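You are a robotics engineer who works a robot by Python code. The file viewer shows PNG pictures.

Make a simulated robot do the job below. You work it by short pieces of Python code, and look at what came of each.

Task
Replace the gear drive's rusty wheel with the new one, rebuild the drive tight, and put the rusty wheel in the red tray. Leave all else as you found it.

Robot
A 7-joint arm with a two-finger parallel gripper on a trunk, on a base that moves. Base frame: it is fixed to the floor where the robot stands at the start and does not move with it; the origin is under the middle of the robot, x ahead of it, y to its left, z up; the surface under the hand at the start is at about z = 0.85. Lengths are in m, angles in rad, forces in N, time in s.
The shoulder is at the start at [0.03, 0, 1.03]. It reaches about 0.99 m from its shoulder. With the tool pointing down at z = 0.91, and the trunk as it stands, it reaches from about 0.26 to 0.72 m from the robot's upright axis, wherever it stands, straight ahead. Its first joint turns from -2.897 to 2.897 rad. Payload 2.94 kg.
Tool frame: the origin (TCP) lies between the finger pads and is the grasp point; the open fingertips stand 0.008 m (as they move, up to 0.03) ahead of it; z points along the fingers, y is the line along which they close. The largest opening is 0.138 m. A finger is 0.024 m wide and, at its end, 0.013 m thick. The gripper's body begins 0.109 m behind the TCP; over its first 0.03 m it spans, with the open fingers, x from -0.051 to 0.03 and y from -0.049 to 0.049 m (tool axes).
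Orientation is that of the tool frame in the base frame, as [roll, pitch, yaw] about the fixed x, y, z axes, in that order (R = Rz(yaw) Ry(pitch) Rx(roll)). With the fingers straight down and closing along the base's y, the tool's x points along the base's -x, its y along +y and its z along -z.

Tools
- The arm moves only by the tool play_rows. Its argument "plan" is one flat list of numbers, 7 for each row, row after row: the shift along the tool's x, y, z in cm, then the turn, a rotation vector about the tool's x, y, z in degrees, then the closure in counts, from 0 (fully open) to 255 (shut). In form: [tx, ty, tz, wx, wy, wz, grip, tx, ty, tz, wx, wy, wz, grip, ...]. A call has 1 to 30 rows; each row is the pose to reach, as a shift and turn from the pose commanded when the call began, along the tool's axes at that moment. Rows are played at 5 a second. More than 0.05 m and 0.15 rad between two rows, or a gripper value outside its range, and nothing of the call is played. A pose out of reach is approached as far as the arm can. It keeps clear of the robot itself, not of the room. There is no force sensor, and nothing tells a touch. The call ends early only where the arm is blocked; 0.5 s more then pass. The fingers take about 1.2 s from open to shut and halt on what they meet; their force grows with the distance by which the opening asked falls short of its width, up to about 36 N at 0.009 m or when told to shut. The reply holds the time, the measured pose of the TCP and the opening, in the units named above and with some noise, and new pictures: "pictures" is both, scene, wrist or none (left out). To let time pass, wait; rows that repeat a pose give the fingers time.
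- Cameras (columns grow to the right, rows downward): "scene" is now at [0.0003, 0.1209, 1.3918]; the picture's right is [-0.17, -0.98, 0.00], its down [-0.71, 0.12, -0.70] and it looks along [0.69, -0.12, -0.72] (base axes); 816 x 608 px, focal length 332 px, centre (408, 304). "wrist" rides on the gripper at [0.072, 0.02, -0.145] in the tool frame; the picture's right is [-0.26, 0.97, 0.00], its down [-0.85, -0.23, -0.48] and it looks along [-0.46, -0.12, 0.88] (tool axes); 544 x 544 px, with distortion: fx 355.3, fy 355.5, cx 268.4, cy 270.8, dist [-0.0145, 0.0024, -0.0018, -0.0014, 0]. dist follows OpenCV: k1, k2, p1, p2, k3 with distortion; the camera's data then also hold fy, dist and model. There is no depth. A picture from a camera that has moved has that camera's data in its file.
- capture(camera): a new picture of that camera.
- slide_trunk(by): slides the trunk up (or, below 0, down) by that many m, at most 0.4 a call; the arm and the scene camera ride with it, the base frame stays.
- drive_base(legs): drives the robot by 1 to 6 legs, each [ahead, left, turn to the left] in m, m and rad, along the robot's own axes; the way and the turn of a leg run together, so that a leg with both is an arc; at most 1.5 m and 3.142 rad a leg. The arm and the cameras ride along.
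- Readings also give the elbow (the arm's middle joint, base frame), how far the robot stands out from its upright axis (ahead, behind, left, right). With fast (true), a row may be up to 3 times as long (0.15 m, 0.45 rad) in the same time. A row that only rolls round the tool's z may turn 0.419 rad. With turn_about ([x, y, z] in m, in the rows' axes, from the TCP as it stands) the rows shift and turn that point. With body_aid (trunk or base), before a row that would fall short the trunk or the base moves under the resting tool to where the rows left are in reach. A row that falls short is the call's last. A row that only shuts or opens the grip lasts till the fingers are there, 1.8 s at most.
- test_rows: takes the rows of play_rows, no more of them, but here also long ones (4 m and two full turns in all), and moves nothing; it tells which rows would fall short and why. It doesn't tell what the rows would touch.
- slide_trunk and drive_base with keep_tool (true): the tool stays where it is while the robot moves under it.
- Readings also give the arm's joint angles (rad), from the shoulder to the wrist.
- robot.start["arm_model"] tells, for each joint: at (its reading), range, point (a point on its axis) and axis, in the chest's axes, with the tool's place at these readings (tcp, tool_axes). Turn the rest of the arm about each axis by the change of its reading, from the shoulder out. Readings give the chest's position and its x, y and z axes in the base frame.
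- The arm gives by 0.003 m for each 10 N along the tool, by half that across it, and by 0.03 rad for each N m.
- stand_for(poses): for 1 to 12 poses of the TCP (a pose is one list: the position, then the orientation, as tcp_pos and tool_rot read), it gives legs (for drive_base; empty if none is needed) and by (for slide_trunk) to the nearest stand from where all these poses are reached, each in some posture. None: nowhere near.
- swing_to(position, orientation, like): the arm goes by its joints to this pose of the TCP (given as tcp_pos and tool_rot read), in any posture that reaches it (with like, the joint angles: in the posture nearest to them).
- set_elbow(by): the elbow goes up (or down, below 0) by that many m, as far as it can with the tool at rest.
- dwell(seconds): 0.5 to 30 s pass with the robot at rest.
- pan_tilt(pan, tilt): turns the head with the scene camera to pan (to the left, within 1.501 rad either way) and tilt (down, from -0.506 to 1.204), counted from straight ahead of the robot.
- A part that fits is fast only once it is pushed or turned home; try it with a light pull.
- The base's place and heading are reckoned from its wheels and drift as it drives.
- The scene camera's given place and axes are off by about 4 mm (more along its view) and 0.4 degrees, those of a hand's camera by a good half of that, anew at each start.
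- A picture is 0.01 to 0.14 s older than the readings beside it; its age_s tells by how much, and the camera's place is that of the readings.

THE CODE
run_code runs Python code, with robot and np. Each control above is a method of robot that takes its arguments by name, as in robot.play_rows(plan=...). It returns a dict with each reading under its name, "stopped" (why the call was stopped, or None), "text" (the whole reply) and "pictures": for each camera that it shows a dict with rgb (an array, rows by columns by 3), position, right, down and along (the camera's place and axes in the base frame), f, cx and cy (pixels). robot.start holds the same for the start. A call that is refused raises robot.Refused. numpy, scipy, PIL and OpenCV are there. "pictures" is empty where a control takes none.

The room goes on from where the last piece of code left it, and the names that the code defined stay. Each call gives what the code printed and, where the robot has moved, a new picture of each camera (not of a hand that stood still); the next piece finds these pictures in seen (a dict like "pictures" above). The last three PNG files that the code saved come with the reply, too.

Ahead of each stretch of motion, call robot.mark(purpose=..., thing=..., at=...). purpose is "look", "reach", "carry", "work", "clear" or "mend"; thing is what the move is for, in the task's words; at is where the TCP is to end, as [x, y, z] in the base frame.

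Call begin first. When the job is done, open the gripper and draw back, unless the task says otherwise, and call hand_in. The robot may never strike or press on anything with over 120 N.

Request:
begin()

```text
The code runs in /workdir/runs/start0.
clock: 0.0
tcp_pos: [0.3702, -0.2226, 1.0784]
tool_rot: [3.141, 0.001, -3.141]
gripper_width: 0.138
joint angles: [0.4, 0.065, -0.188, 1.707, 0.012, 1.37, -0.59]
elbow: [0.0799, -0.0295, 1.3878]
trunk travel left (down, up): [-0.25, 0.204]
robot x, y, heading: [0.005, 0.0029, 0.0]
stands out: [0.422, 0.283, 0.283, 0.316]
chest position: [-0.0004, 0.0008, 1.0294]
chest axes: [[1.0, 0.0, 0.0], [0.0, 1.0, 0.0], [0.0, 0.0, 1.0]]
head pan, tilt: [-0.173, 0.799]
at 0 s; pictures: scene, wrist
```

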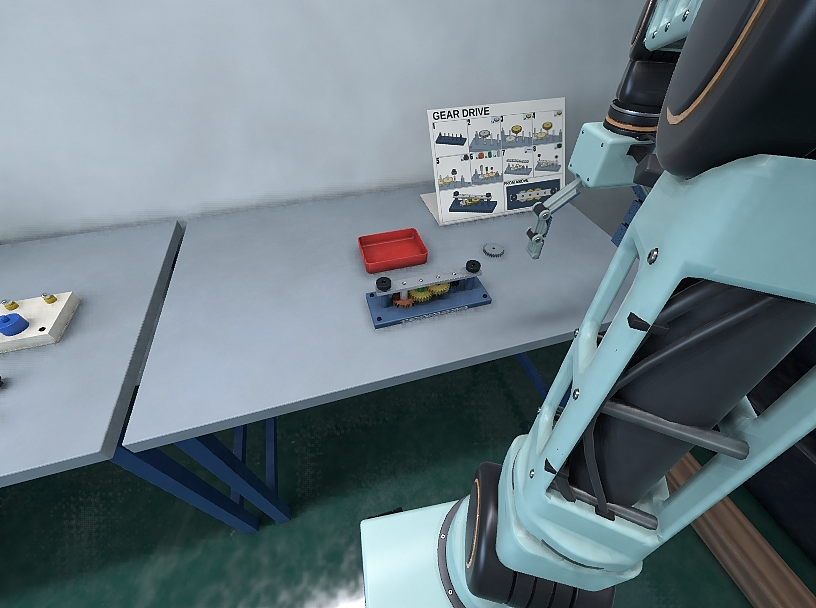

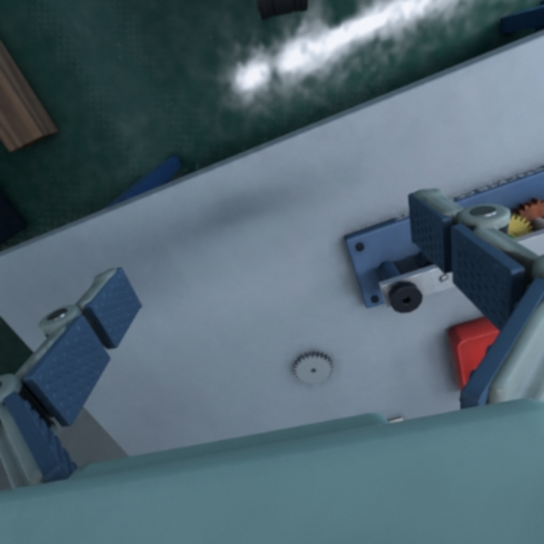

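```python
from PIL import Image
import cv2
s=robot.start
print(s.keys())
for k,v in s.items():
    if k not in('pictures','text'): print(k,v)
for k,v in s['pictures'].items():
    print(k,{a:b for a,b in v.items() if a!='rgb'})
def crop(rgb,box,sc,name):
    im=Image.fromarray(rgb).crop(box); im=im.resize((int(im.width*sc),int(im.height*sc)),Image.LANCZOS); im.save(name)
sc=s['pictures']['scene']['rgb']
crop(sc,(415,85,585,235),7,'a.png')
crop(sc,(345,215,525,345),7,'b.png')
```

```text
dict_keys(['stopped', 'text', 'clock', 'tcp_pos', 'tool_rot', 'gripper_width', 'joint angles', 'elbow', 'trunk travel left (down, up)', 'robot x, y, heading', 'stands out', 'chest position', 'chest axes', 'head pan, tilt', 'pictures', 'arm_model'])
stopped None
clock 0.0
tcp_pos [0.3702, -0.2226, 1.0784]
tool_rot [3.141, 0.001, -3.141]
gripper_width 0.138
joint angles [0.4, 0.065, -0.188, 1.707, 0.012, 1.37, -0.59]
elbow [0.0799, -0.0295, 1.3878]
trunk travel left (down, up) [-0.25, 0.204]
robot x, y, heading [0.005, 0.0029, 0.0]
stands out [0.422, 0.283, 0.283, 0.316]
chest position [-0.0004, 0.0008, 1.0294]
chest axes [[1.0, 0.0, 0.0], [0.0, 1.0, 0.0], [0.0, 0.0, 1.0]]
head pan, tilt [-0.173, 0.799]
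arm_model {'at': [0.39985, 0.06528, -0.1885, 1.70693, 0.01222, 1.37043, -0.59027], 'range': [[-2.86234, 2.86234], [-1.46608, 2.05949], [-2.56563, 2.56563], [0.03491, 2.56563], [-2.86234, 2.86234], [-2.00713, 2.00713], [-3.00197, 3.00197]], 'point': [[0.03, 0.0, -0.14], [0.03, 0.0, 0.0], [0.0365, -0.0027, 0.1078], [0.08, -0.0281, 0.357], [0.1771, -0.0926, 0.3683], [0.3708, -0.2225, 0.3209], [0.3708, -0.2225, 0.2509]], 'axis': [[0.0, 0.0, -1.0], [0.3893, 0.9211, 0.0], [0.0601, -0.0254, 0.9979], [0.5546, 0.832, -0.0122], [0.8141, -0.5456, -0.1989], [0.5567, 0.8307, -0.0003], [-0.0001, -0.0003, -1.0]], 'slides': [False, False, False, False, False, False, False], 'tcp': [0.3708, -0.2226, 0.0489], 'tool_axes': [[-1.0, 0.0001, 0.0001], [0.0001, 1.0, -0.0003], [-0.0001, -0.0003, -1.0]]}
scene {'position': array([3.0000e-04, 1.2090e-01, 1.3918e+00]), 'right': array([-0.1727, -0.985 ,  0.    ]), 'down': array([-0.7064,  0.1238, -0.6969]), 'along': array([ 0.6865, -0.1203, -0.7171]), 'f': 331.8, 'cx': 408.0, 'cy': 304.0, 'age_s': 0.034}
wrist {'position': array([ 0.3005, -0.2036,  1.2234]), 'right': array([ 2.612e-01,  9.653e-01, -3.000e-04]), 'down': array([ 0.849 , -0.2295,  0.4759]), 'along': array([ 0.4593, -0.1246, -0.8795]), 'f': 355.3, 'cx': 268.4, 'cy': 270.8, 'fy': 355.5, 'dist': array([-0.0145,  0.0024, -0.0018, -0.0014,  0.    ]), 'model': 'radial', 'age_s': 0.048}
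at 0 s; pictures: a.png, b.png
```

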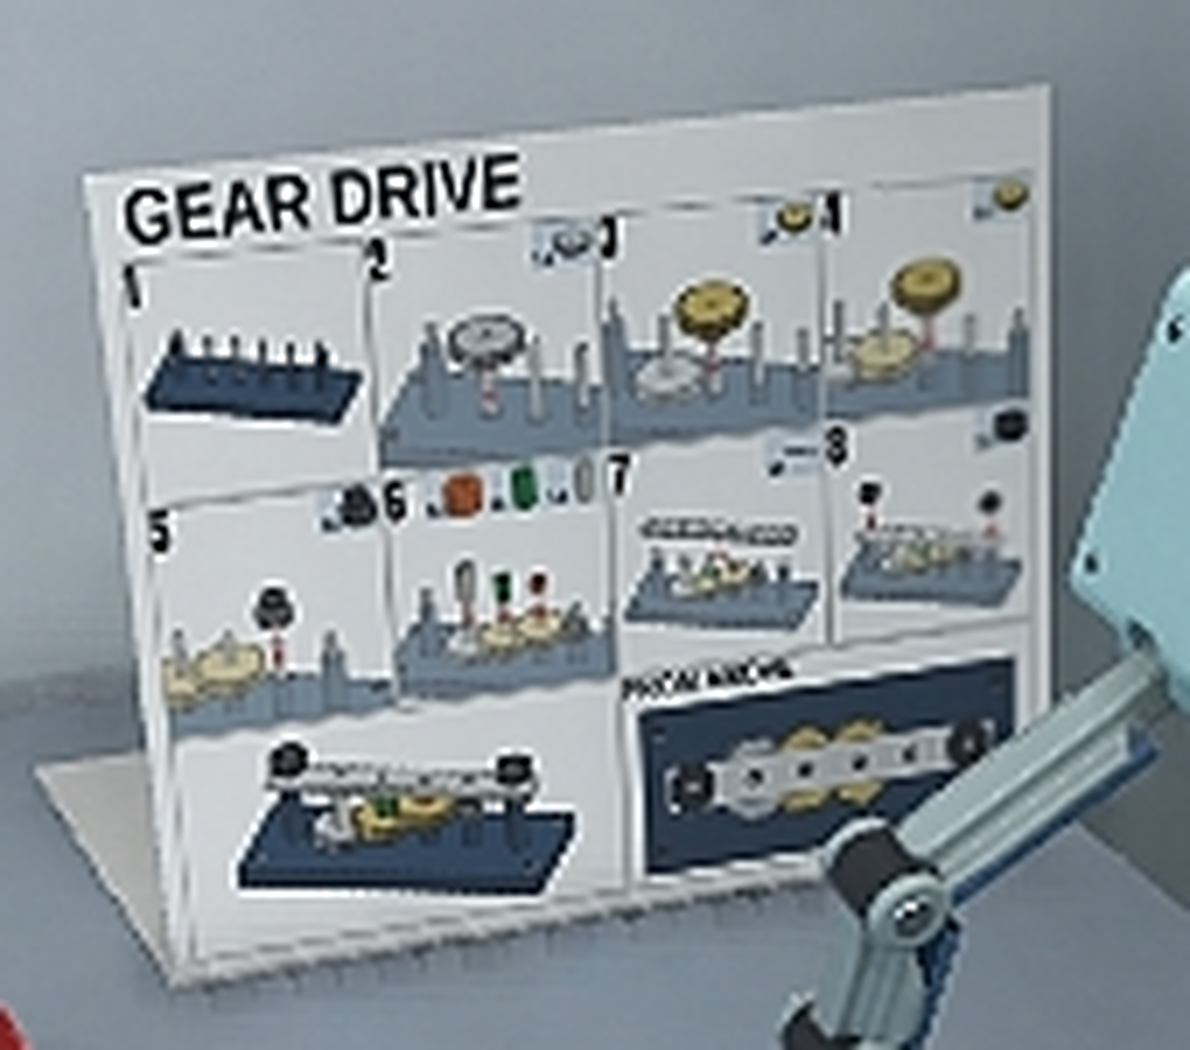

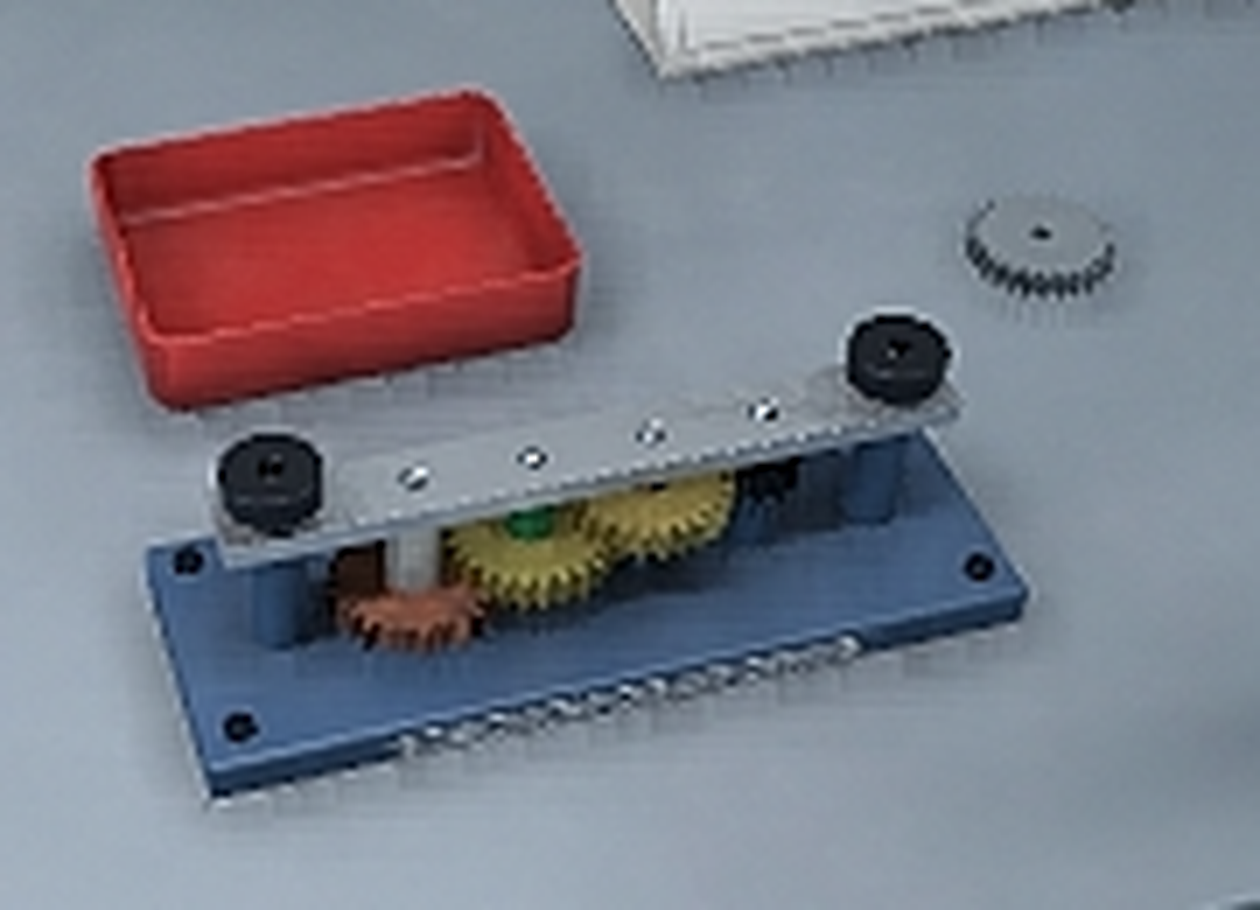

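```python
from scipy.spatial.transform import Rotation as Rot
def ray(p,u,v):
    if 'dist' in p and p.get('dist') is not None:
        K=np.array([[p['f'],0,p['cx']],[0,p['fy'],p['cy']],[0,0,1]])
        x,y=cv2.undistortPoints(np.array([[[u,v]]],float),K,np.array(p['dist']))[0,0]
    else:
        x,y=(u-p['cx'])/p['f'],(v-p['cy'])/p['f']
    d=np.array(p['along'])+x*np.array(p['right'])+y*np.array(p['down'])
    return np.array(p['position']),d/np.linalg.norm(d)
def onz(p,u,v,z):
    o,d=ray(p,u,v); return o+d*(z-o[2])/d[2]
def proj(p,X):
    X=np.atleast_2d(np.array(X,float))-np.array(p['position'])
    c=np.stack([X@p['right'],X@p['down'],X@p['along']],1)
    x,y=c[:,0]/c[:,2],c[:,1]/c[:,2]
    if p.get('dist') is not None:
        k1,k2,p1,p2,k3=p['dist']; r2=x*x+y*y; g=1+k1*r2+k2*r2*r2
        x,y=x*g+2*p1*x*y+p2*(r2+2*x*x), y*g+p1*(r2+2*y*y)+2*p2*x*y
    return np.stack([p['cx']+p['f']*x,p['cy']+p.get('fy',p['f'])*y],1)
def tri(obs):
    A=np.zeros((3,3));b=np.zeros(3);rs=[]
    for p,u,v in obs:
        o,d=ray(p,u,v);M=np.eye(3)-np.outer(d,d);A+=M;b+=M@o;rs.append((o,M))
    X=np.linalg.solve(A,b)
    return X,[round(1000*np.linalg.norm(M@(X-o)),2) for o,M in rs]
np.set_printoptions(precision=4,suppress=True,linewidth=160)
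S0=s['pictures']['scene'];W0=s['pictures']['wrist']
f=lambda x,y:(345+x/7-.5,215+y/7-.5)
print('new',tri([(S0,*f(1042,233)),(W0,313.5,370.5)]))
print('knobR',tri([(S0,*f(897,349)),(W0,405.5,299.5)]))
print('screwR front',tri([(S0,*f(980,567)),(W0,360,246.5)]))
for n,(x,y),z in [('knobL',(270,467),.915),('knobR',(897,349),.915),('h1',(415,477),.905),('h2',(533,457),.905),('h3',(651,434),.905),('h4',(765,411),.905),('sFL',(240,726),.862),('sBL',(188,560),.862),('sFR',(980,567),.862),('tray1',(92,160),.88),('tray2',(485,90),.88),('tray3',(582,262),.88),('tray4',(155,345),.88),('sheet',(665,75),.85)]:
    print(n,onz(S0,*f(x,y),z))
crop(W0['rgb'],(270,150,544,420),4,'a.png')
caps=[robot.capture(camera='scene') for i in range(12)]
print(caps[0]['text'])
avg=np.mean([c['pictures']['scene']['rgb'].astype(float) for c in caps],0).astype(np.uint8)
crop(avg,(425,105,575,225),8,'b.png')
crop(avg,(360,250,500,335),9,'c.png')
```

```text
new (array([ 0.6753, -0.2343,  0.8518]), [np.float64(7.8), np.float64(7.8)])
knobR (array([ 0.5299, -0.1187,  0.9279]), [np.float64(7.06), np.float64(7.06)])
screwR front (array([ 0.4912, -0.1445,  0.8664]), [np.float64(7.37), np.float64(7.37)])
knobL [0.5332 0.0819 0.915 ]
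knobR [ 0.5549 -0.1251  0.915 ]
h1 [0.5319 0.0371 0.905 ]
h2 [ 0.5348 -0.001   0.905 ]
h3 [ 0.539  -0.0402  0.905 ]
h4 [ 0.5436 -0.0788  0.905 ]
sFL [0.4765 0.1008 0.862 ]
sBL [0.5519 0.1095 0.862 ]
sFR [ 0.504  -0.1447  0.862 ]
tray1 [0.7582 0.1247 0.88  ]
tray2 [ 0.7795 -0.0319  0.88  ]
tray3 [ 0.6632 -0.0459  0.88  ]
tray4 [0.6424 0.1108 0.88  ]
sheet [ 0.8232 -0.118   0.85  ]
taken
at 0 s; pictures: a.png, b.png, c.png
```

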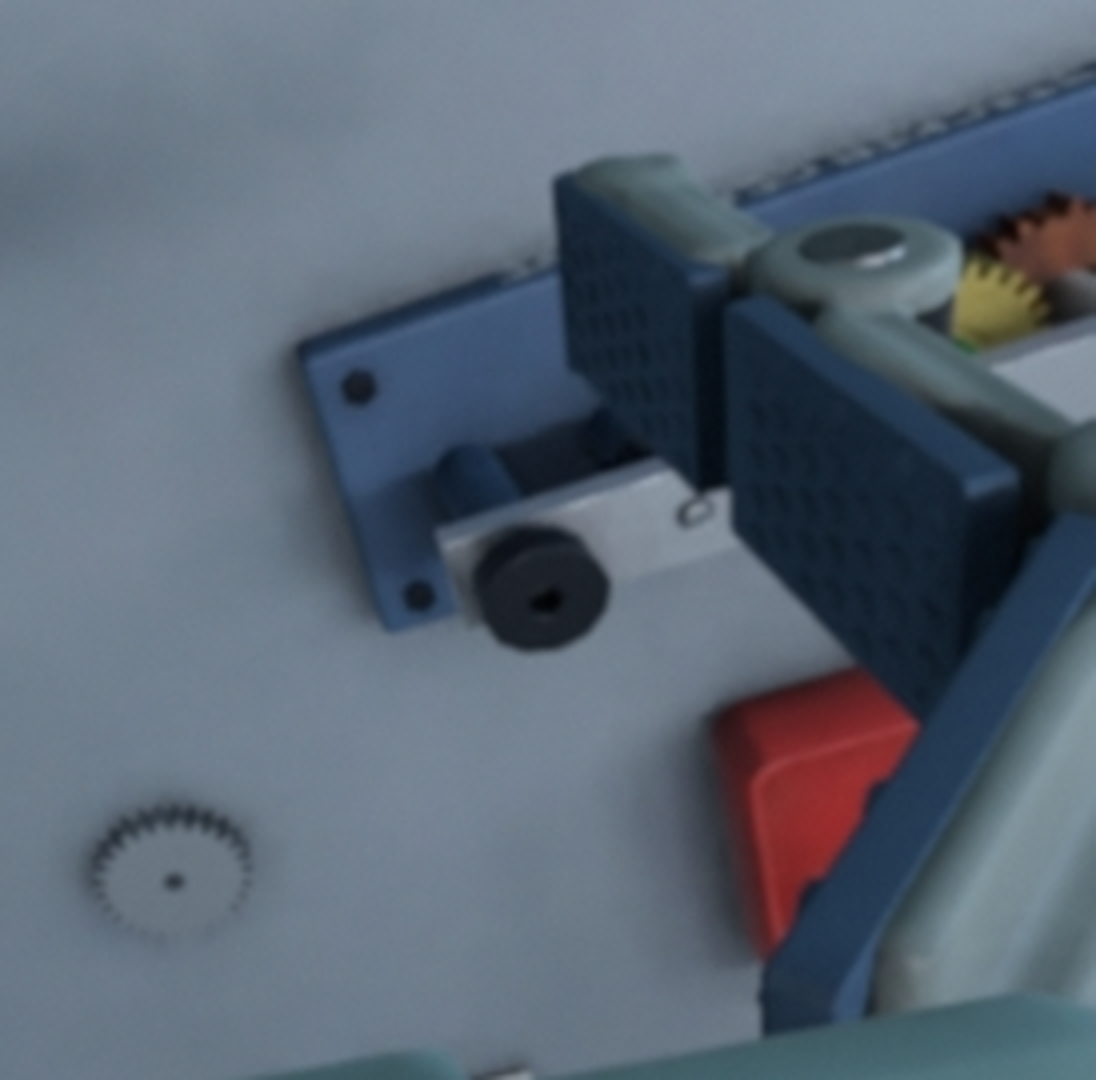

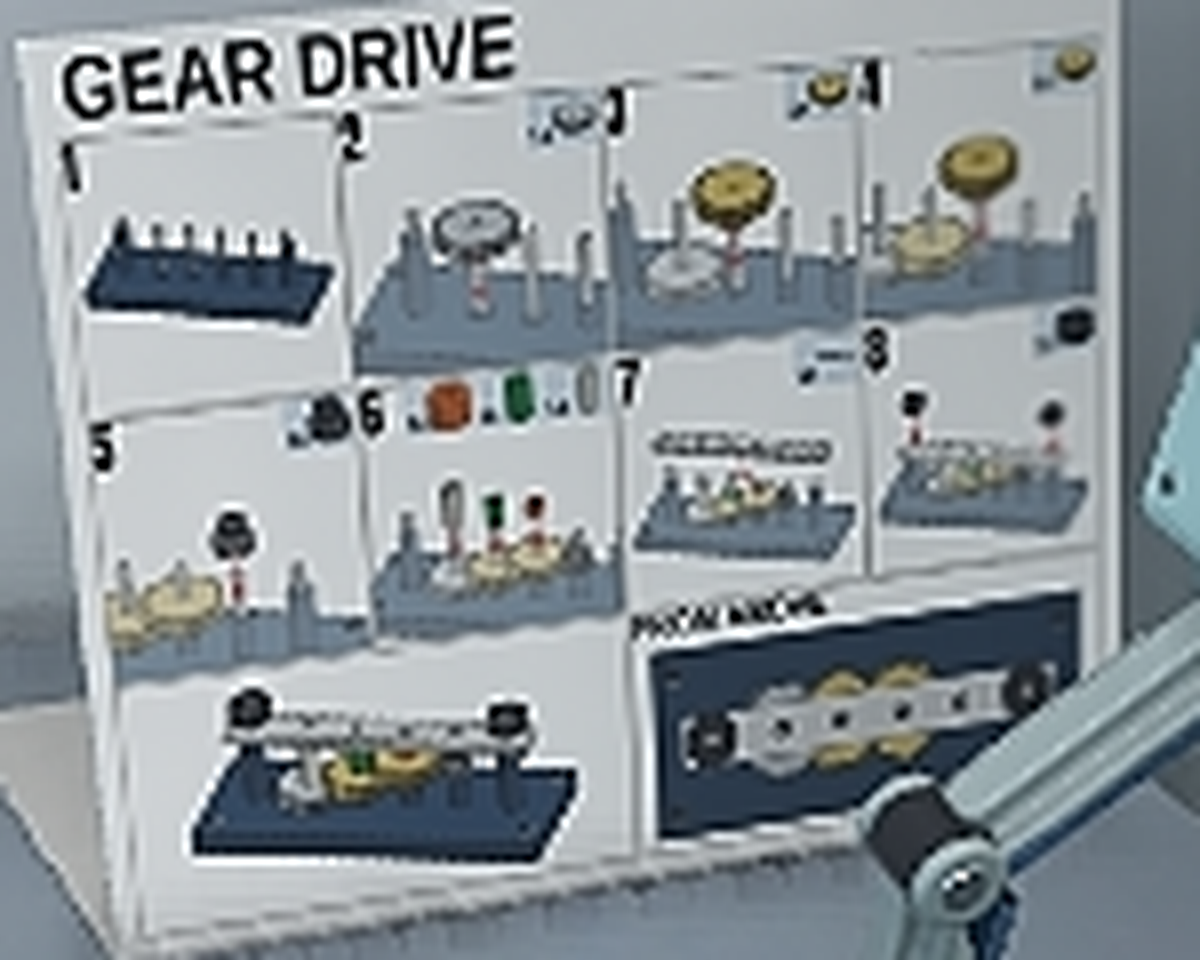

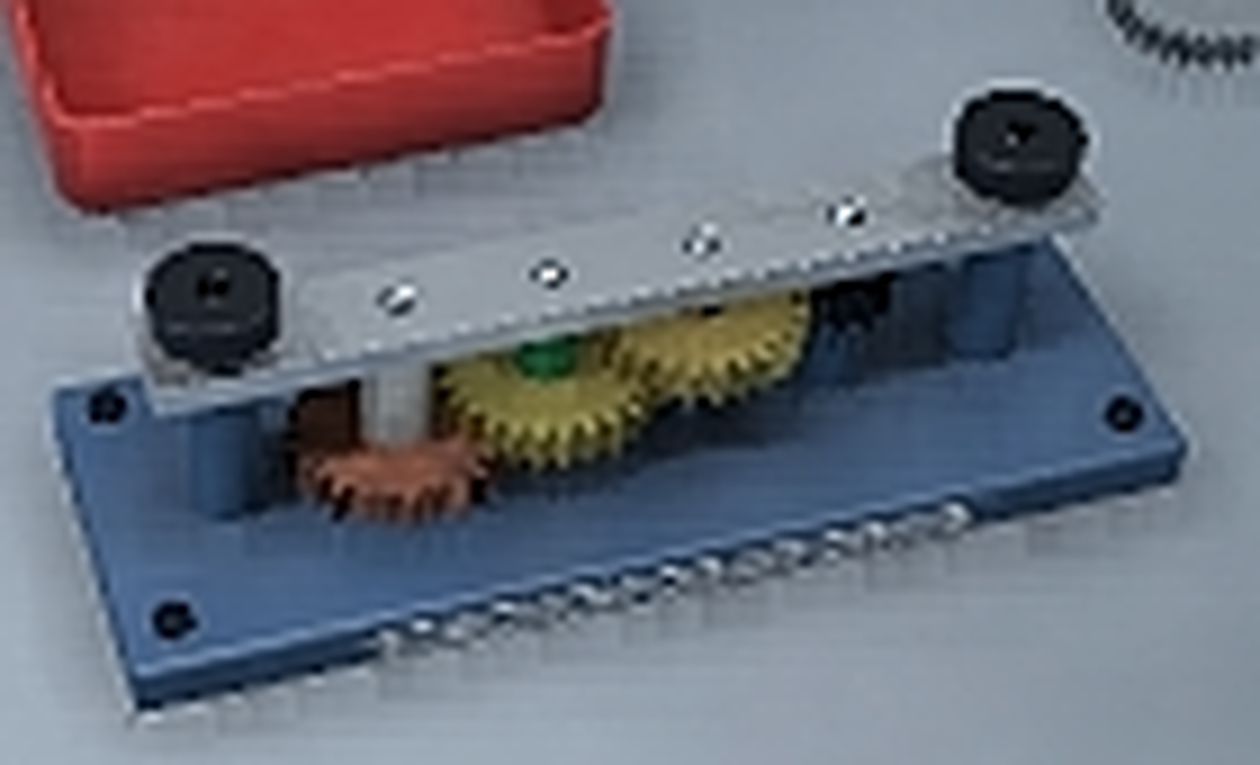

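```python
for i in range(4):
    c=robot.capture(camera='wrist'); p=c['pictures']['wrist']; print(c.keys() if i==0 else '',p['position'],p['right'],p['along'])
for n,(u,v) in dict(FL=(125,445),Fmid=(400,372),FR=(575,330),BL=(187,220),Bm=(420,183),R=(610,235)).items(): print(n,onz(S0,u,v,.85))
for uv in [(0,255),(270,152),(540,35),(0,320),(125,452)]: print(onz(W0,*uv,.85))
D=[np.pi,0,np.pi]
for P in [[0.675,-0.234,0.86],[0.675,-0.234,0.95],[0.70,0.04,0.87],[0.70,0.04,0.96],[0.55,0.3,0.86],[0.42,0.0,0.86]]:
    r=robot.stand_for(poses=[P+D]); print(P,r['text'])
print(onz(W0,313.5,370.5,.86),onz(S0,*f(1042,233),.86))
print(onz(W0,360,246.5,.862),onz(W0,375,299,.862),onz(W0,405.5,299.5,.925))
```

```text
dict_keys(['stopped', 'text', 'taken', 'pictures']) [ 0.3005 -0.2036  1.2234] [ 0.2612  0.9653 -0.0003] [ 0.4593 -0.1246 -0.8795]
 [ 0.3005 -0.2036  1.2234] [ 0.2612  0.9653 -0.0003] [ 0.4593 -0.1246 -0.8795]
 [ 0.3005 -0.2036  1.2234] [ 0.2612  0.9653 -0.0003] [ 0.4593 -0.1246 -0.8795]
 [ 0.3005 -0.2036  1.2234] [ 0.2612  0.9653 -0.0003] [ 0.4593 -0.1246 -0.8795]
FL [0.2856 0.5339 0.85  ]
Fmid [0.3442 0.0761 0.85  ]
FR [ 0.3824 -0.3048  0.85  ]
BL [0.9827 0.6264 0.85  ]
Bm [ 1.0979 -0.1144  0.85  ]
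R [ 0.6899 -0.5852  0.85  ]
[ 0.3935 -0.5549  0.85  ]
[ 0.3641 -0.2192  0.85  ]
[0.3296 0.0387 0.85  ]
[ 0.4752 -0.6125  0.85  ]
[ 0.7649 -0.5765  0.85  ]
[0.675, -0.234, 0.86] legs: [[0.15, 0.0, 0.0]]
by: 0.0
[0.675, -0.234, 0.95] legs: [[0.15, -0.075, 0.0]]
by: 0.0
[0.7, 0.04, 0.87] legs: [[0.15, 0.0, 0.0]]
by: 0.0
[0.7, 0.04, 0.96] legs: [[0.15, 0.0, 0.0]]
by: 0.0
[0.55, 0.3, 0.86] legs: [[0.075, 0.0, 0.0]]
by: 0.0
[0.42, 0.0, 0.86] legs: []
by: 0.0
[ 0.657  -0.2359  0.86  ] [ 0.6766 -0.2295  0.86  ]
[ 0.4862 -0.148   0.862 ] [ 0.5605 -0.1402  0.862 ] [ 0.5239 -0.1217  0.925 ]
at 0 s; pictures: scene, wrist
```

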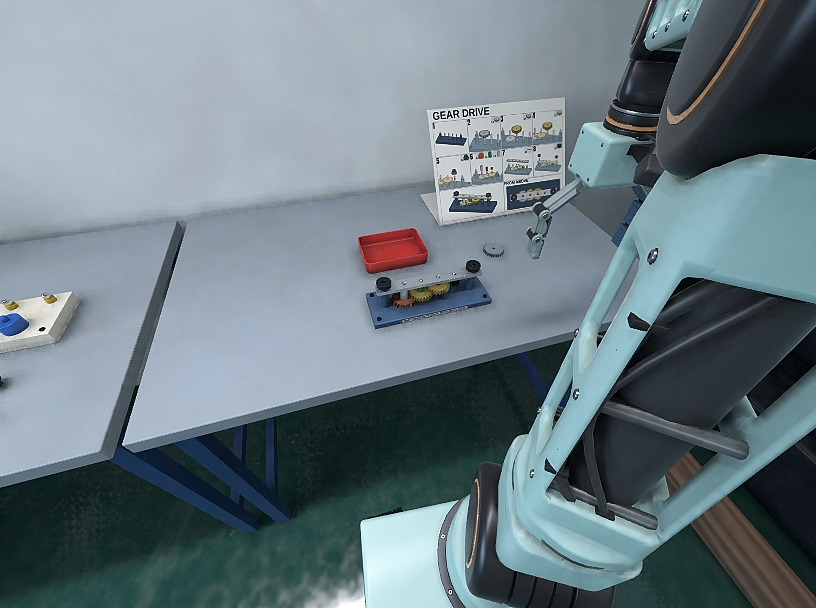

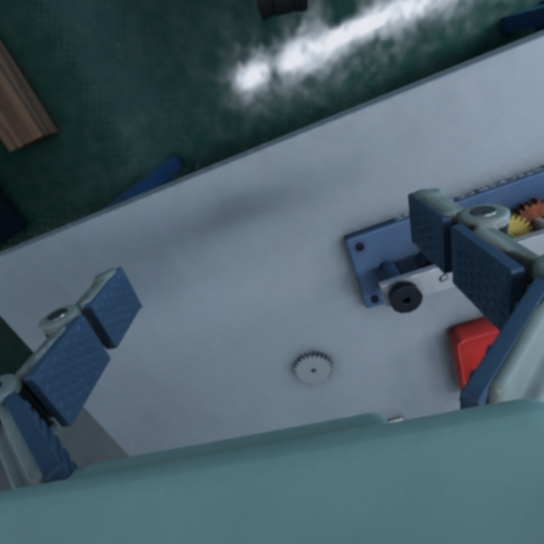

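```python
def Rof(rpy): return Rot.from_euler('xyz',rpy)
def Rdown(yaw):  # yaw = extra turn about base z from the default (closing along y)
    return Rot.from_euler('z',yaw)*Rof([np.pi,0,np.pi])
class St: pass
st=St(); st.p=np.array(s['tcp_pos']); st.R=Rdown(0); st.g=0; st.yaw=0.0
def rows_of(poses):
    out=[]
    for p,R,g in poses:
        t=st.R.inv().apply(np.array(p)-st.p)*100
        w=np.degrees((st.R.inv()*R).as_rotvec())
        out+= [*map(float,t),*map(float,w),float(g)]
    return out
def test(P,yaw=0):
    r=robot.test_rows(plan=rows_of([(P,Rdown(yaw),0)])); return r['text']
for P in [[0.657,-0.236,0.86],[0.657,-0.236,0.95],[0.68,0.04,0.87],[0.68,0.04,0.96],[0.55,0.3,0.86],[0.40,0.0,0.86]]:
    print(P,test(P))
```

```text
[0.657, -0.236, 0.86] every row is in reach
[0.657, -0.236, 0.95] every row is in reach
[0.68, 0.04, 0.87] every row is in reach
[0.68, 0.04, 0.96] every row is in reach
[0.55, 0.3, 0.86] every row is in reach
[0.4, 0.0, 0.86] every row is in reach
at 0 s; pictures: scene, wrist
```

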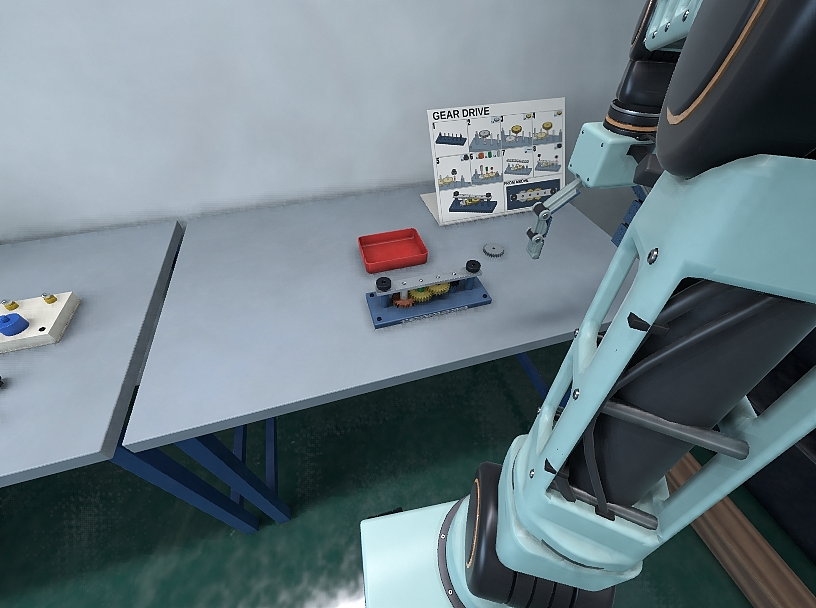

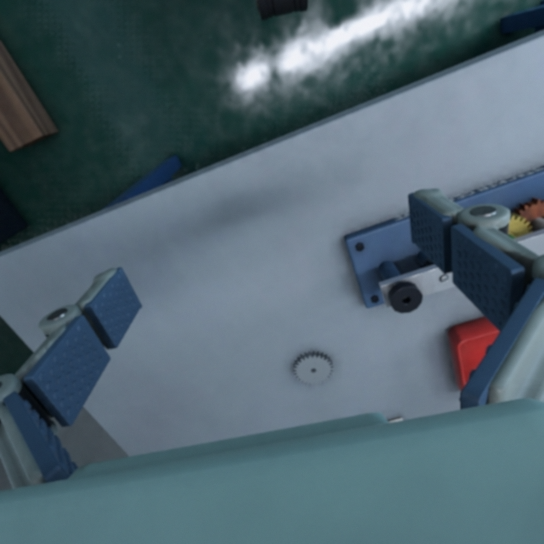

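```python
def Rtool(yaw,pitch=0.0):  # pitch>0: fingers lean forward
    return Rot.from_euler('z',yaw)*Rot.from_euler('y',-pitch)*Rof([np.pi,0,np.pi])
st.pitch=0.0
LOG=[]
def play(seq,pictures='both',**kw):
    """seq: list of (p,yaw,pitch,g)"""
    r=None
    for i in range(0,len(seq),30):
        ch=seq[i:i+30]
        r=robot.play_rows(plan=rows_of([(p,Rtool(y,pt),g) for p,y,pt,g in ch]),pictures=pictures if i+30>=len(seq) else 'none',**kw)
        p,y,pt,g=ch[-1]; st.p=np.array(p,float); st.yaw=y; st.pitch=pt; st.g=g; st.R=Rtool(y,pt)
        if r['stopped']: print('STOPPED',r['stopped'],r['text']); break
    st.r=r
    e=(Rof(r['tool_rot'])*st.R.inv()).as_rotvec()
    LOG.append(dict(p=st.p.copy(),yaw=st.yaw,pitch=st.pitch,g=st.g,r=r))
    print(f"[{len(LOG)-1}] t={r['clock']} cmd",st.p,'yaw %.3f'%st.yaw,'err mm',np.round((np.array(r['tcp_pos'])-st.p)*1000,1),'rot',np.round(e,3),'w',r['gripper_width'],'q',r['joint angles'],'chest',r['chest position'])
    return r
def curve(pts,blend):
    """polyline with rounded corners -> dense points"""
    pts=[np.array(p,float) for p in pts]; out=[pts[0]]
    for i in range(1,len(pts)-1):
        a,b,c=pts[i-1],pts[i],pts[i+1]
        la,lc=np.linalg.norm(a-b),np.linalg.norm(c-b)
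        bl=blend[i-1] if hasattr(blend,'__len__') else blend
        if la<1e-6 or lc<1e-6 or bl==0: out.append(b); continue
        A=b+(a-b)/la*min(bl,la*(1 if i==1 else .5)); C=b+(c-b)/lc*min(bl,lc*(1 if i==len(pts)-2 else .5))
        for t in np.linspace(0,1,12): out.append((1-t)**2*A+2*t*(1-t)*b+t*t*C)
    out.append(pts[-1]); return np.array(out)
def path(pts,yaw=None,pitch=None,g=None,v=0.04,blend=0.03,turn=(0,1),grip=(0,1),start=None,nmin=1):
    p0,y0,t0,g0=start if start is not None else (st.p,st.yaw,st.pitch,st.g)
    yaw=y0 if yaw is None else yaw; pitch=t0 if pitch is None else pitch; g=g0 if g is None else g
    C=curve([p0]+list(pts),blend); L=np.r_[0,np.cumsum(np.linalg.norm(np.diff(C,axis=0),axis=1))]
    ang=np.hypot(yaw-y0,pitch-t0)
    n=int(max(nmin,np.ceil(L[-1]*1.25/v),np.ceil(ang/0.14/(turn[1]-turn[0]))))
    seq=[]
    for k in range(1,n+1):
        u=k/n; sm=0.5*u+0.5*(3*u*u-2*u**3)
        p=np.array([np.interp(sm*L[-1],L,C[:,j]) for j in range(3)])
        a=np.clip((u-turn[0])/(turn[1]-turn[0]),0,1); b=np.clip((u-grip[0])/(grip[1]-grip[0]),0,1)
        seq.append((p,y0+a*(yaw-y0),t0+a*(pitch-t0),g0+b*(g-g0)))
    return seq
def wr(i=-1): return LOG[i]['r']['pictures']['wrist']
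def scn(i=-1): return LOG[i]['r']['pictures']['scene']
robot.mark(purpose='look',thing="gear drive's label and wheels, on the way to the left knob",at=[0.44,-0.045,0.95])
r=play(path([[0.44,-0.045,0.95]],yaw=0.1,pitch=0.35))
crop(wr()['rgb'],(0,0,544,544),2.2,'a.png')
```

```text
[0] t=2.1 cmd [ 0.44  -0.045  0.95 ] yaw 0.100 err mm [ 1.2  1.1 -0.5] rot [-0.002  0.005 -0.002] w 0.138 q [0.185, -0.026, 0.019, 2.248, 0.161, 0.592, -0.382] chest [-0.0004, 0.0007, 1.0294]
at 2 s; pictures: scene, wrist, a.png
```

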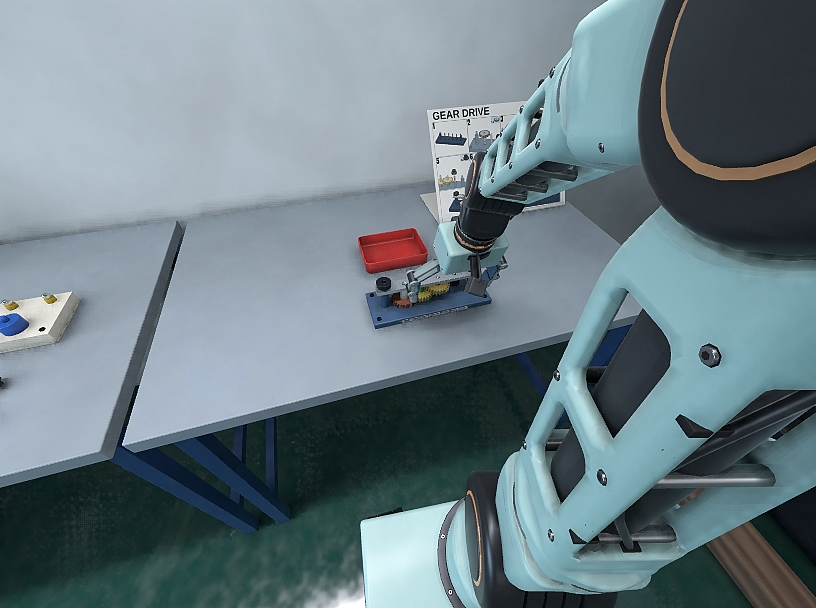

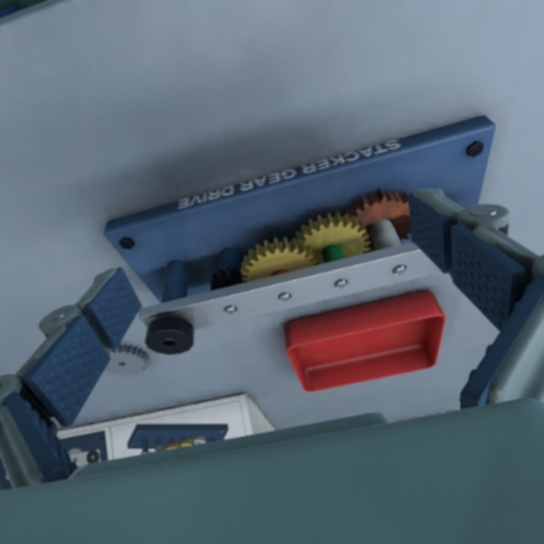

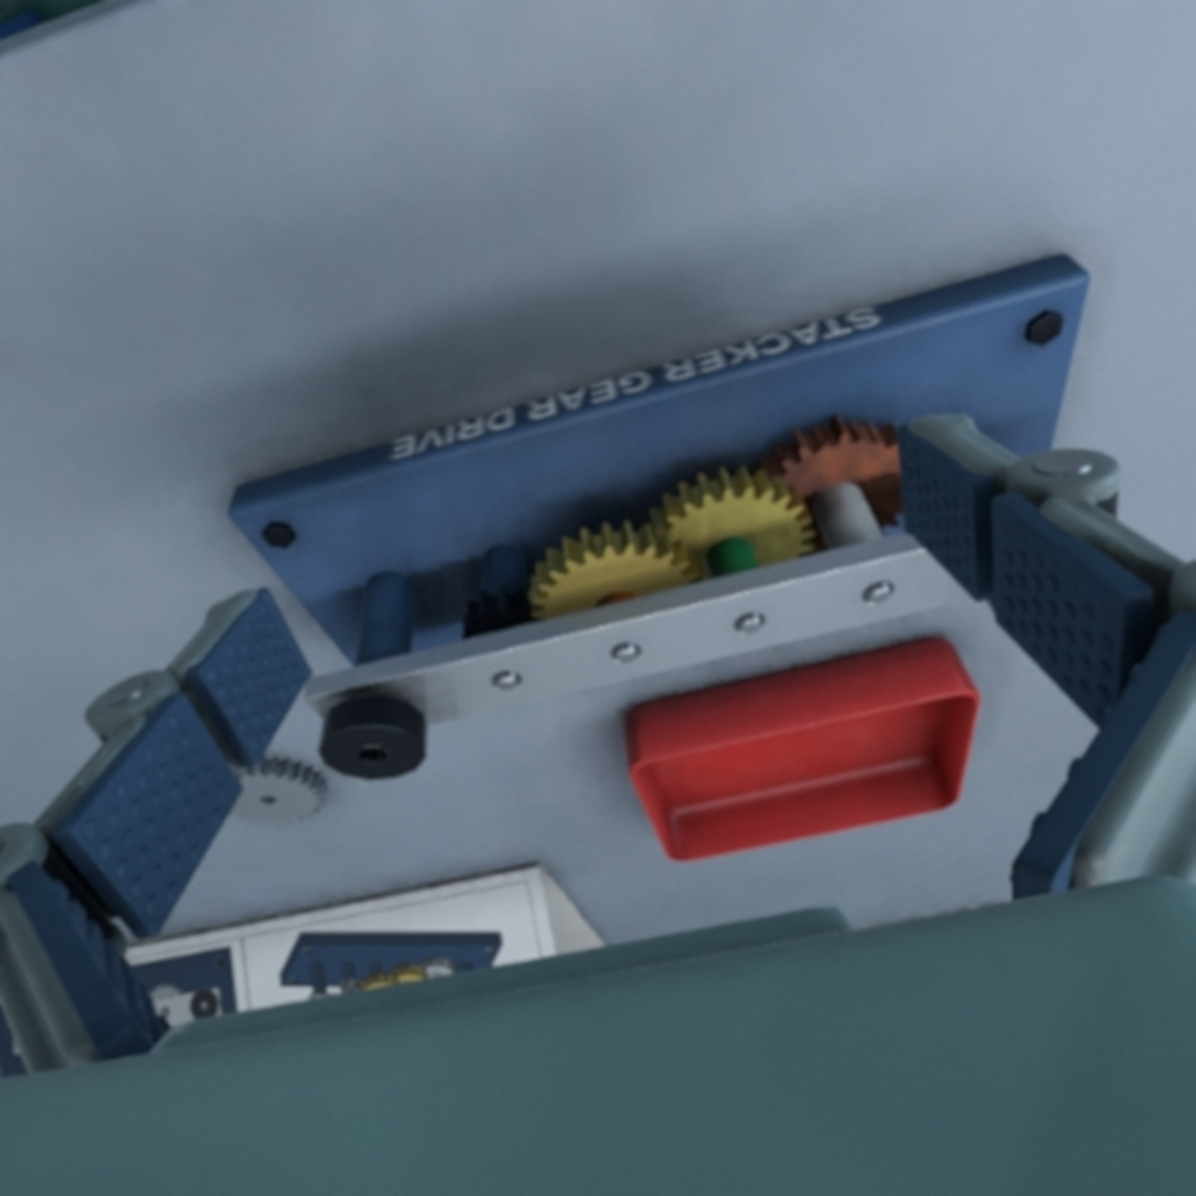

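```python
W1=wr(0); S1=scn(0)
def avgcap(cam='wrist',n=6):
    cs=[robot.capture(camera=cam)['pictures'][cam] for i in range(n)]
    p=dict(cs[-1]); p['rgb']=np.mean([c['rgb'].astype(float) for c in cs],0).round().astype(np.uint8); return p
W1a=avgcap()
def zoom(p,box,sc,name,gamma=1.0,marks=None,grid=10,rot=False):
    from PIL import ImageDraw
    rgb=(255*(p['rgb']/255.)**gamma).astype(np.uint8)
    im=Image.fromarray(rgb).crop(box); im=im.resize((int(im.width*sc),int(im.height*sc)),Image.BICUBIC)
    d=ImageDraw.Draw(im)
    if grid:
        for u in range((box[0]//grid+1)*grid,box[2],grid):
            x=(u+.5-box[0])*sc; d.line([(x,0),(x,8)],fill=(255,255,0)); d.text((x+2,8),str(u),fill=(255,255,0))
        for v in range((box[1]//grid+1)*grid,box[3],grid):
            y=(v+.5-box[1])*sc; d.line([(0,y),(8,y)],fill=(255,255,0)); d.text((10,y-5),str(v),fill=(255,255,0))
    for m in (marks or []):
        m=np.atleast_2d(m)
        for u,v in m:
            x=(u+.5-box[0])*sc;y=(v+.5-box[1])*sc; rr=1 if len(m)>8 else 2.5; d.ellipse([x-rr,y-rr,x+rr,y+rr],fill=(255,0,255))
    im.save(name)
zoom(W1a,(100,210,300,380),6,'a.png',.7)
zoom(W1a,(290,110,510,300),5.5,'b.png',.7)
g=lambda x,y:(x/2.2-.5,y/2.2-.5); h=lambda x,y:(270+x/4-.5,150+y/4-.5)
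print('new',tri([(W0,*h(174,881)),(W1,*g(268,799))]))
print('knobR',tri([(W0,*h(546,599)),(W1,*g(373,754))]))
print('screwFR',tri([(W0,*h(358,387)),(W1,*g(280,535))]))
print('h4',tri([(W0,*h(695,511)),(W1,*g(507,680))]))
print('cornerFR top',tri([(W0,*h(302,360)),(W1,*g(230,514))]))
print(W1['position'],W1a['position'],LOG[0]['r']['tcp_pos'],LOG[0]['r']['tool_rot'])
```

```text
new (array([ 0.6557, -0.2364,  0.8595]), [np.float64(0.2), np.float64(0.2)])
knobR (array([ 0.5177, -0.1233,  0.9336]), [np.float64(0.37), np.float64(0.37)])
screwFR (array([ 0.4842, -0.1494,  0.8657]), [np.float64(0.43), np.float64(0.43)])
h4 (array([ 0.513 , -0.0809,  0.9178]), [np.float64(0.42), np.float64(0.42)])
cornerFR top (array([ 0.4742, -0.1625,  0.8623]), [np.float64(0.89), np.float64(0.89)])
[ 0.3237 -0.038   1.0624] [ 0.3237 -0.038   1.0624] [0.4412, -0.0439, 0.9495] [-3.14, 0.345, -3.043]
at 2 s; pictures: a.png, b.png
```

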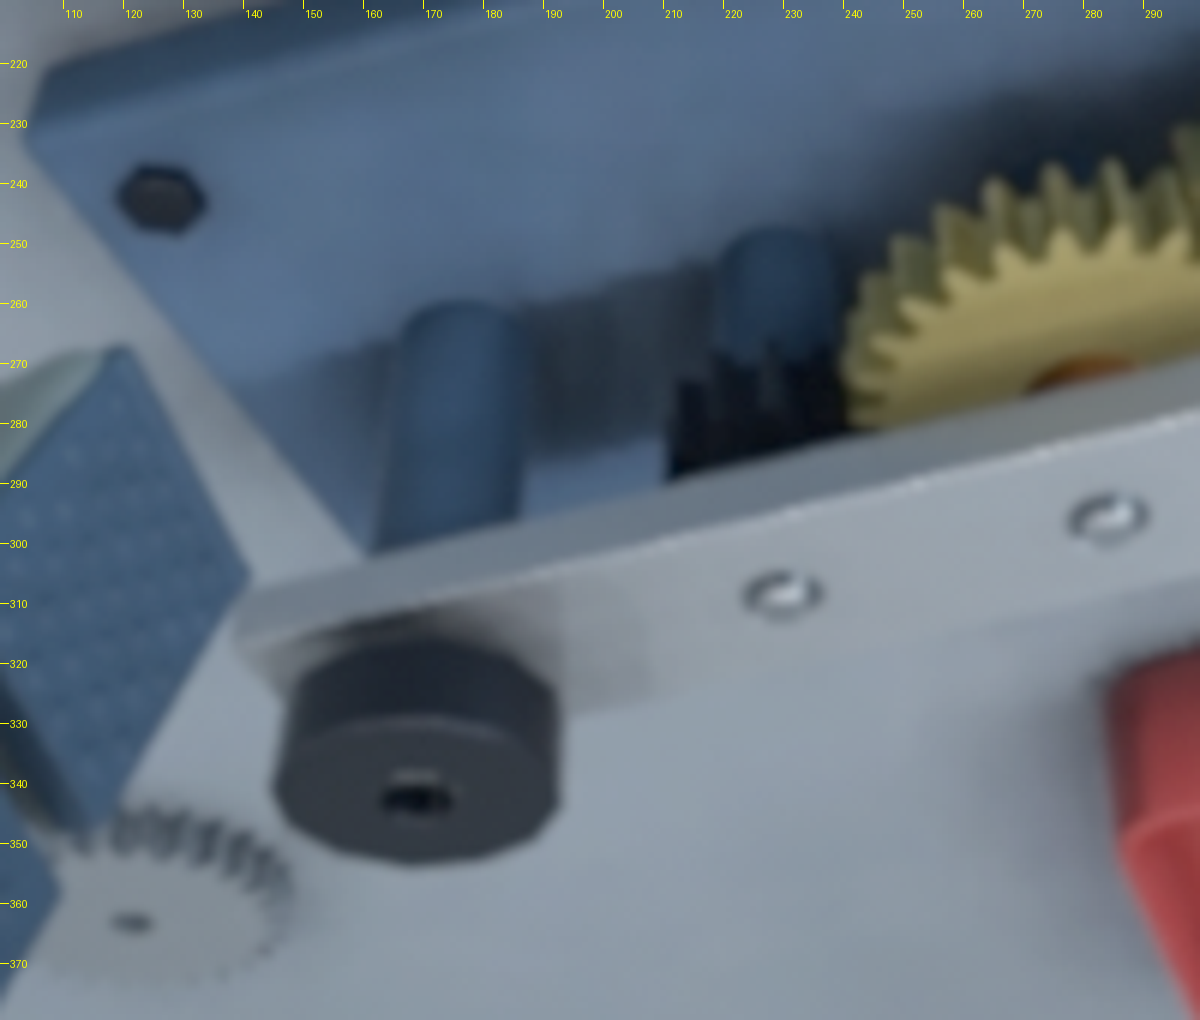

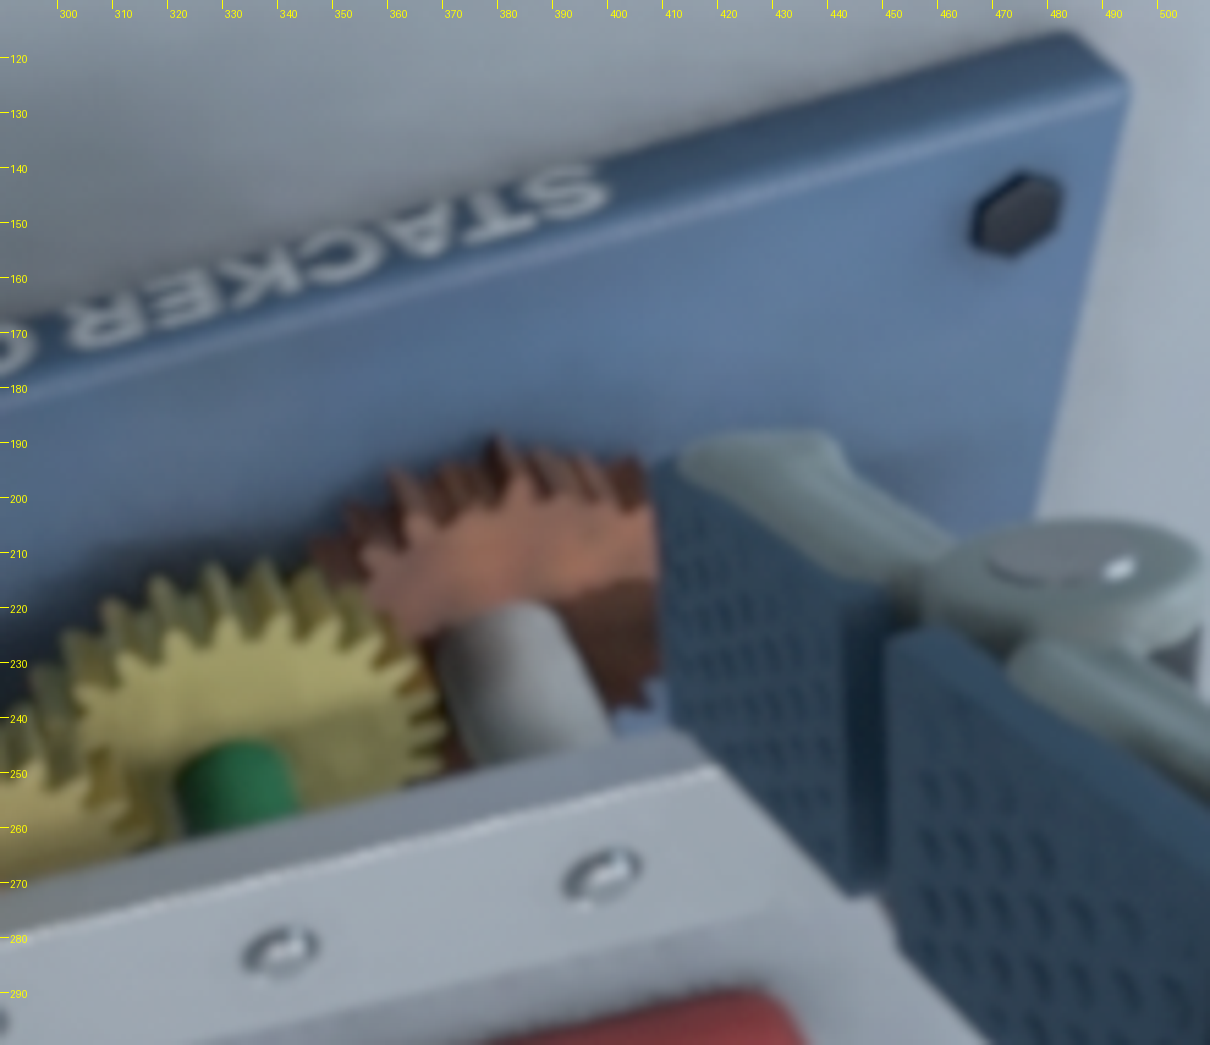

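```python
def camT(r,p):
    R=Rof(r['tool_rot']); t=R.inv().apply(p['position']-np.array(r['tcp_pos']))
    Rc=Rot.from_matrix(np.stack([p['right'],p['down'],p['along']],1))
    return t,(R.inv()*Rc).as_rotvec()
print(camT(s,W0),camT(LOG[0]['r'],W1))
H=[onz(W1,u,v,.918) for u,v in [(398.3,268.5),(340,282.2),(283.8,295.5),(229.5,308.2)]]
for x in H: print(x)
print(np.linalg.norm(np.diff(H,axis=0),axis=1))
kR=onz(W1,168.7,341.3,.9335);print(kR)
print('knob edges',onz(W1,144.5,342,.9335),onz(W1,193,341,.9335),onz(W1,169,353.5,.9335),onz(W1,169,328.5,.9335))
print('base',onz(W1,103,232,.862),onz(W1,494.5,125,.862),onz(W1,107,221,.85),onz(W1,484,115,.85))
print('bridge front top',onz(W1,138,316,.918),onz(W1,415,249,.918),'back',onz(W1,230,319.5,.918),onz(W1,400,281,.918))
print('tray',[onz(W1,*g(x,y),.88) for x,y in [(632,768),(978,692),(957,805),(675,862)]])
am=s['arm_model']
def fk(q,chest):
    T=np.eye(4)
    for i in range(7):
        a=np.array(am['axis'][i]);a/=np.linalg.norm(a);pt=np.array(am['point'][i]);R=Rot.from_rotvec(a*(q[i]-am['at'][i])).as_matrix()
        M=np.eye(4);M[:3,:3]=R;M[:3,3]=pt-R@pt;T=T@M
    return T[:3,:3]@am['tcp']+T[:3,3]+np.array(chest),Rot.from_matrix(T[:3,:3]@np.array(am['tool_axes']).T)
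p,R=fk(LOG[0]['r']['joint angles'],LOG[0]['r']['chest position']);print(p,R.as_euler('xyz'),st.R.as_euler('xyz'))
print(LOG[0]['r']['text'])
```

```text
(array([ 0.0695,  0.0191, -0.1451]), array([-0.3457, -0.4541,  1.793 ])) (array([ 0.0713,  0.0172, -0.1456]), array([-0.3483, -0.4545,  1.7956]))
[0.5011 0.0312 0.918 ]
[ 0.5049 -0.006   0.918 ]
[ 0.509  -0.0433  0.918 ]
[ 0.5129 -0.0809  0.918 ]
[0.0374 0.0375 0.0377]
[ 0.5173 -0.1232  0.9335]
knob edges [ 0.5136 -0.1382  0.9335] [ 0.5215 -0.108   0.9335] [ 0.5322 -0.1286  0.9335] [ 0.5031 -0.1177  0.9335]
base [ 0.4744 -0.1628  0.862 ] [0.4473 0.1034 0.862 ] [ 0.4743 -0.1625  0.85  ] [0.4463 0.1026 0.85  ]
bridge front top [ 0.505  -0.1413  0.918 ] [0.4855 0.0394 0.918 ] back [ 0.5258 -0.0836  0.918 ] [0.5143 0.0339 0.918 ]
tray [array([ 0.6449, -0.0523,  0.88  ]), array([0.6278, 0.103 , 0.88  ]), array([0.74  , 0.1158, 0.88  ]), array([ 0.7572, -0.0404,  0.88  ])]
[ 0.4406 -0.0436  0.9492] [ 3.1405  0.3448 -3.0445] [-3.1416  0.35   -3.0416]
clock: 2.1
tcp_pos: [0.4412, -0.0439, 0.9495]
tool_rot: [-3.14, 0.345, -3.043]
gripper_width: 0.138
joint angles: [0.185, -0.026, 0.019, 2.248, 0.161, 0.592, -0.382]
elbow: [0.0525, -0.0041, 1.391]
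joints allow a turn about the tool's z of: [3.316, -2.618]
trunk travel left (down, up): [-0.25, 0.204]
robot x, y, heading: [0.005, 0.0029, 0.0]
stands out: [0.463, 0.283, 0.283, 0.283]
chest position: [-0.0004, 0.0007, 1.0294]
chest axes: [[1.0, 0.0, 0.0], [0.0, 1.0, 0.0001], [0.0, -0.0001, 1.0]]
head pan, tilt: [-0.173, 0.799]
at 2 s; pictures: none, as the robot has not moved
```

```python
robot.mark(purpose='reach',thing='left knob of the gear drive',at=[0.4966,0.0736,0.95])
r=play(path([[0.46,0.0,1.0],[0.4966,0.0736,0.99]],yaw=-2.65,pitch=0,g=145,blend=0.05))
W2=avgcap()
print(r['text'])
print(camT(r,W2))
zoom(W2,(0,0,544,544),2.2,'a.png',.8,grid=20,marks=[proj(W2,x) for x in H]+[proj(W2,[0.4966,0.0736,0.9335])])
```

```text
[1] t=6.5 cmd [0.4966 0.0736 0.99  ] yaw -2.650 err mm [1.7 0.1 1.1] rot [-0.002  0.005 -0.003] w 0.0589 q [-0.159, 0.297, -0.003, 1.663, 0.0, 1.185, 2.808] chest [-0.0004, 0.0008, 1.0294]
clock: 6.5
tcp_pos: [0.4983, 0.0737, 0.9911]
tool_rot: [-3.141, 0.005, 0.489]
gripper_width: 0.0589
joint angles: [-0.159, 0.297, -0.003, 1.663, 0.0, 1.185, 2.808]
elbow: [0.1656, 0.0221, 1.3623]
joints allow a turn about the tool's z of: [0.175, -6.283]
trunk travel left (down, up): [-0.25, 0.204]
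robot x, y, heading: [0.005, 0.0029, 0.0]
stands out: [0.593, 0.283, 0.283, 0.283]
chest position: [-0.0004, 0.0008, 1.0294]
chest axes: [[1.0, 0.0, -0.0001], [0.0, 1.0, 0.0], [0.0001, 0.0, 1.0]]
head pan, tilt: [-0.173, 0.799]
(array([ 0.0719,  0.0202, -0.1451]), array([-0.3466, -0.4512,  1.7934]))
at 6 s; pictures: scene, wrist, a.png
```

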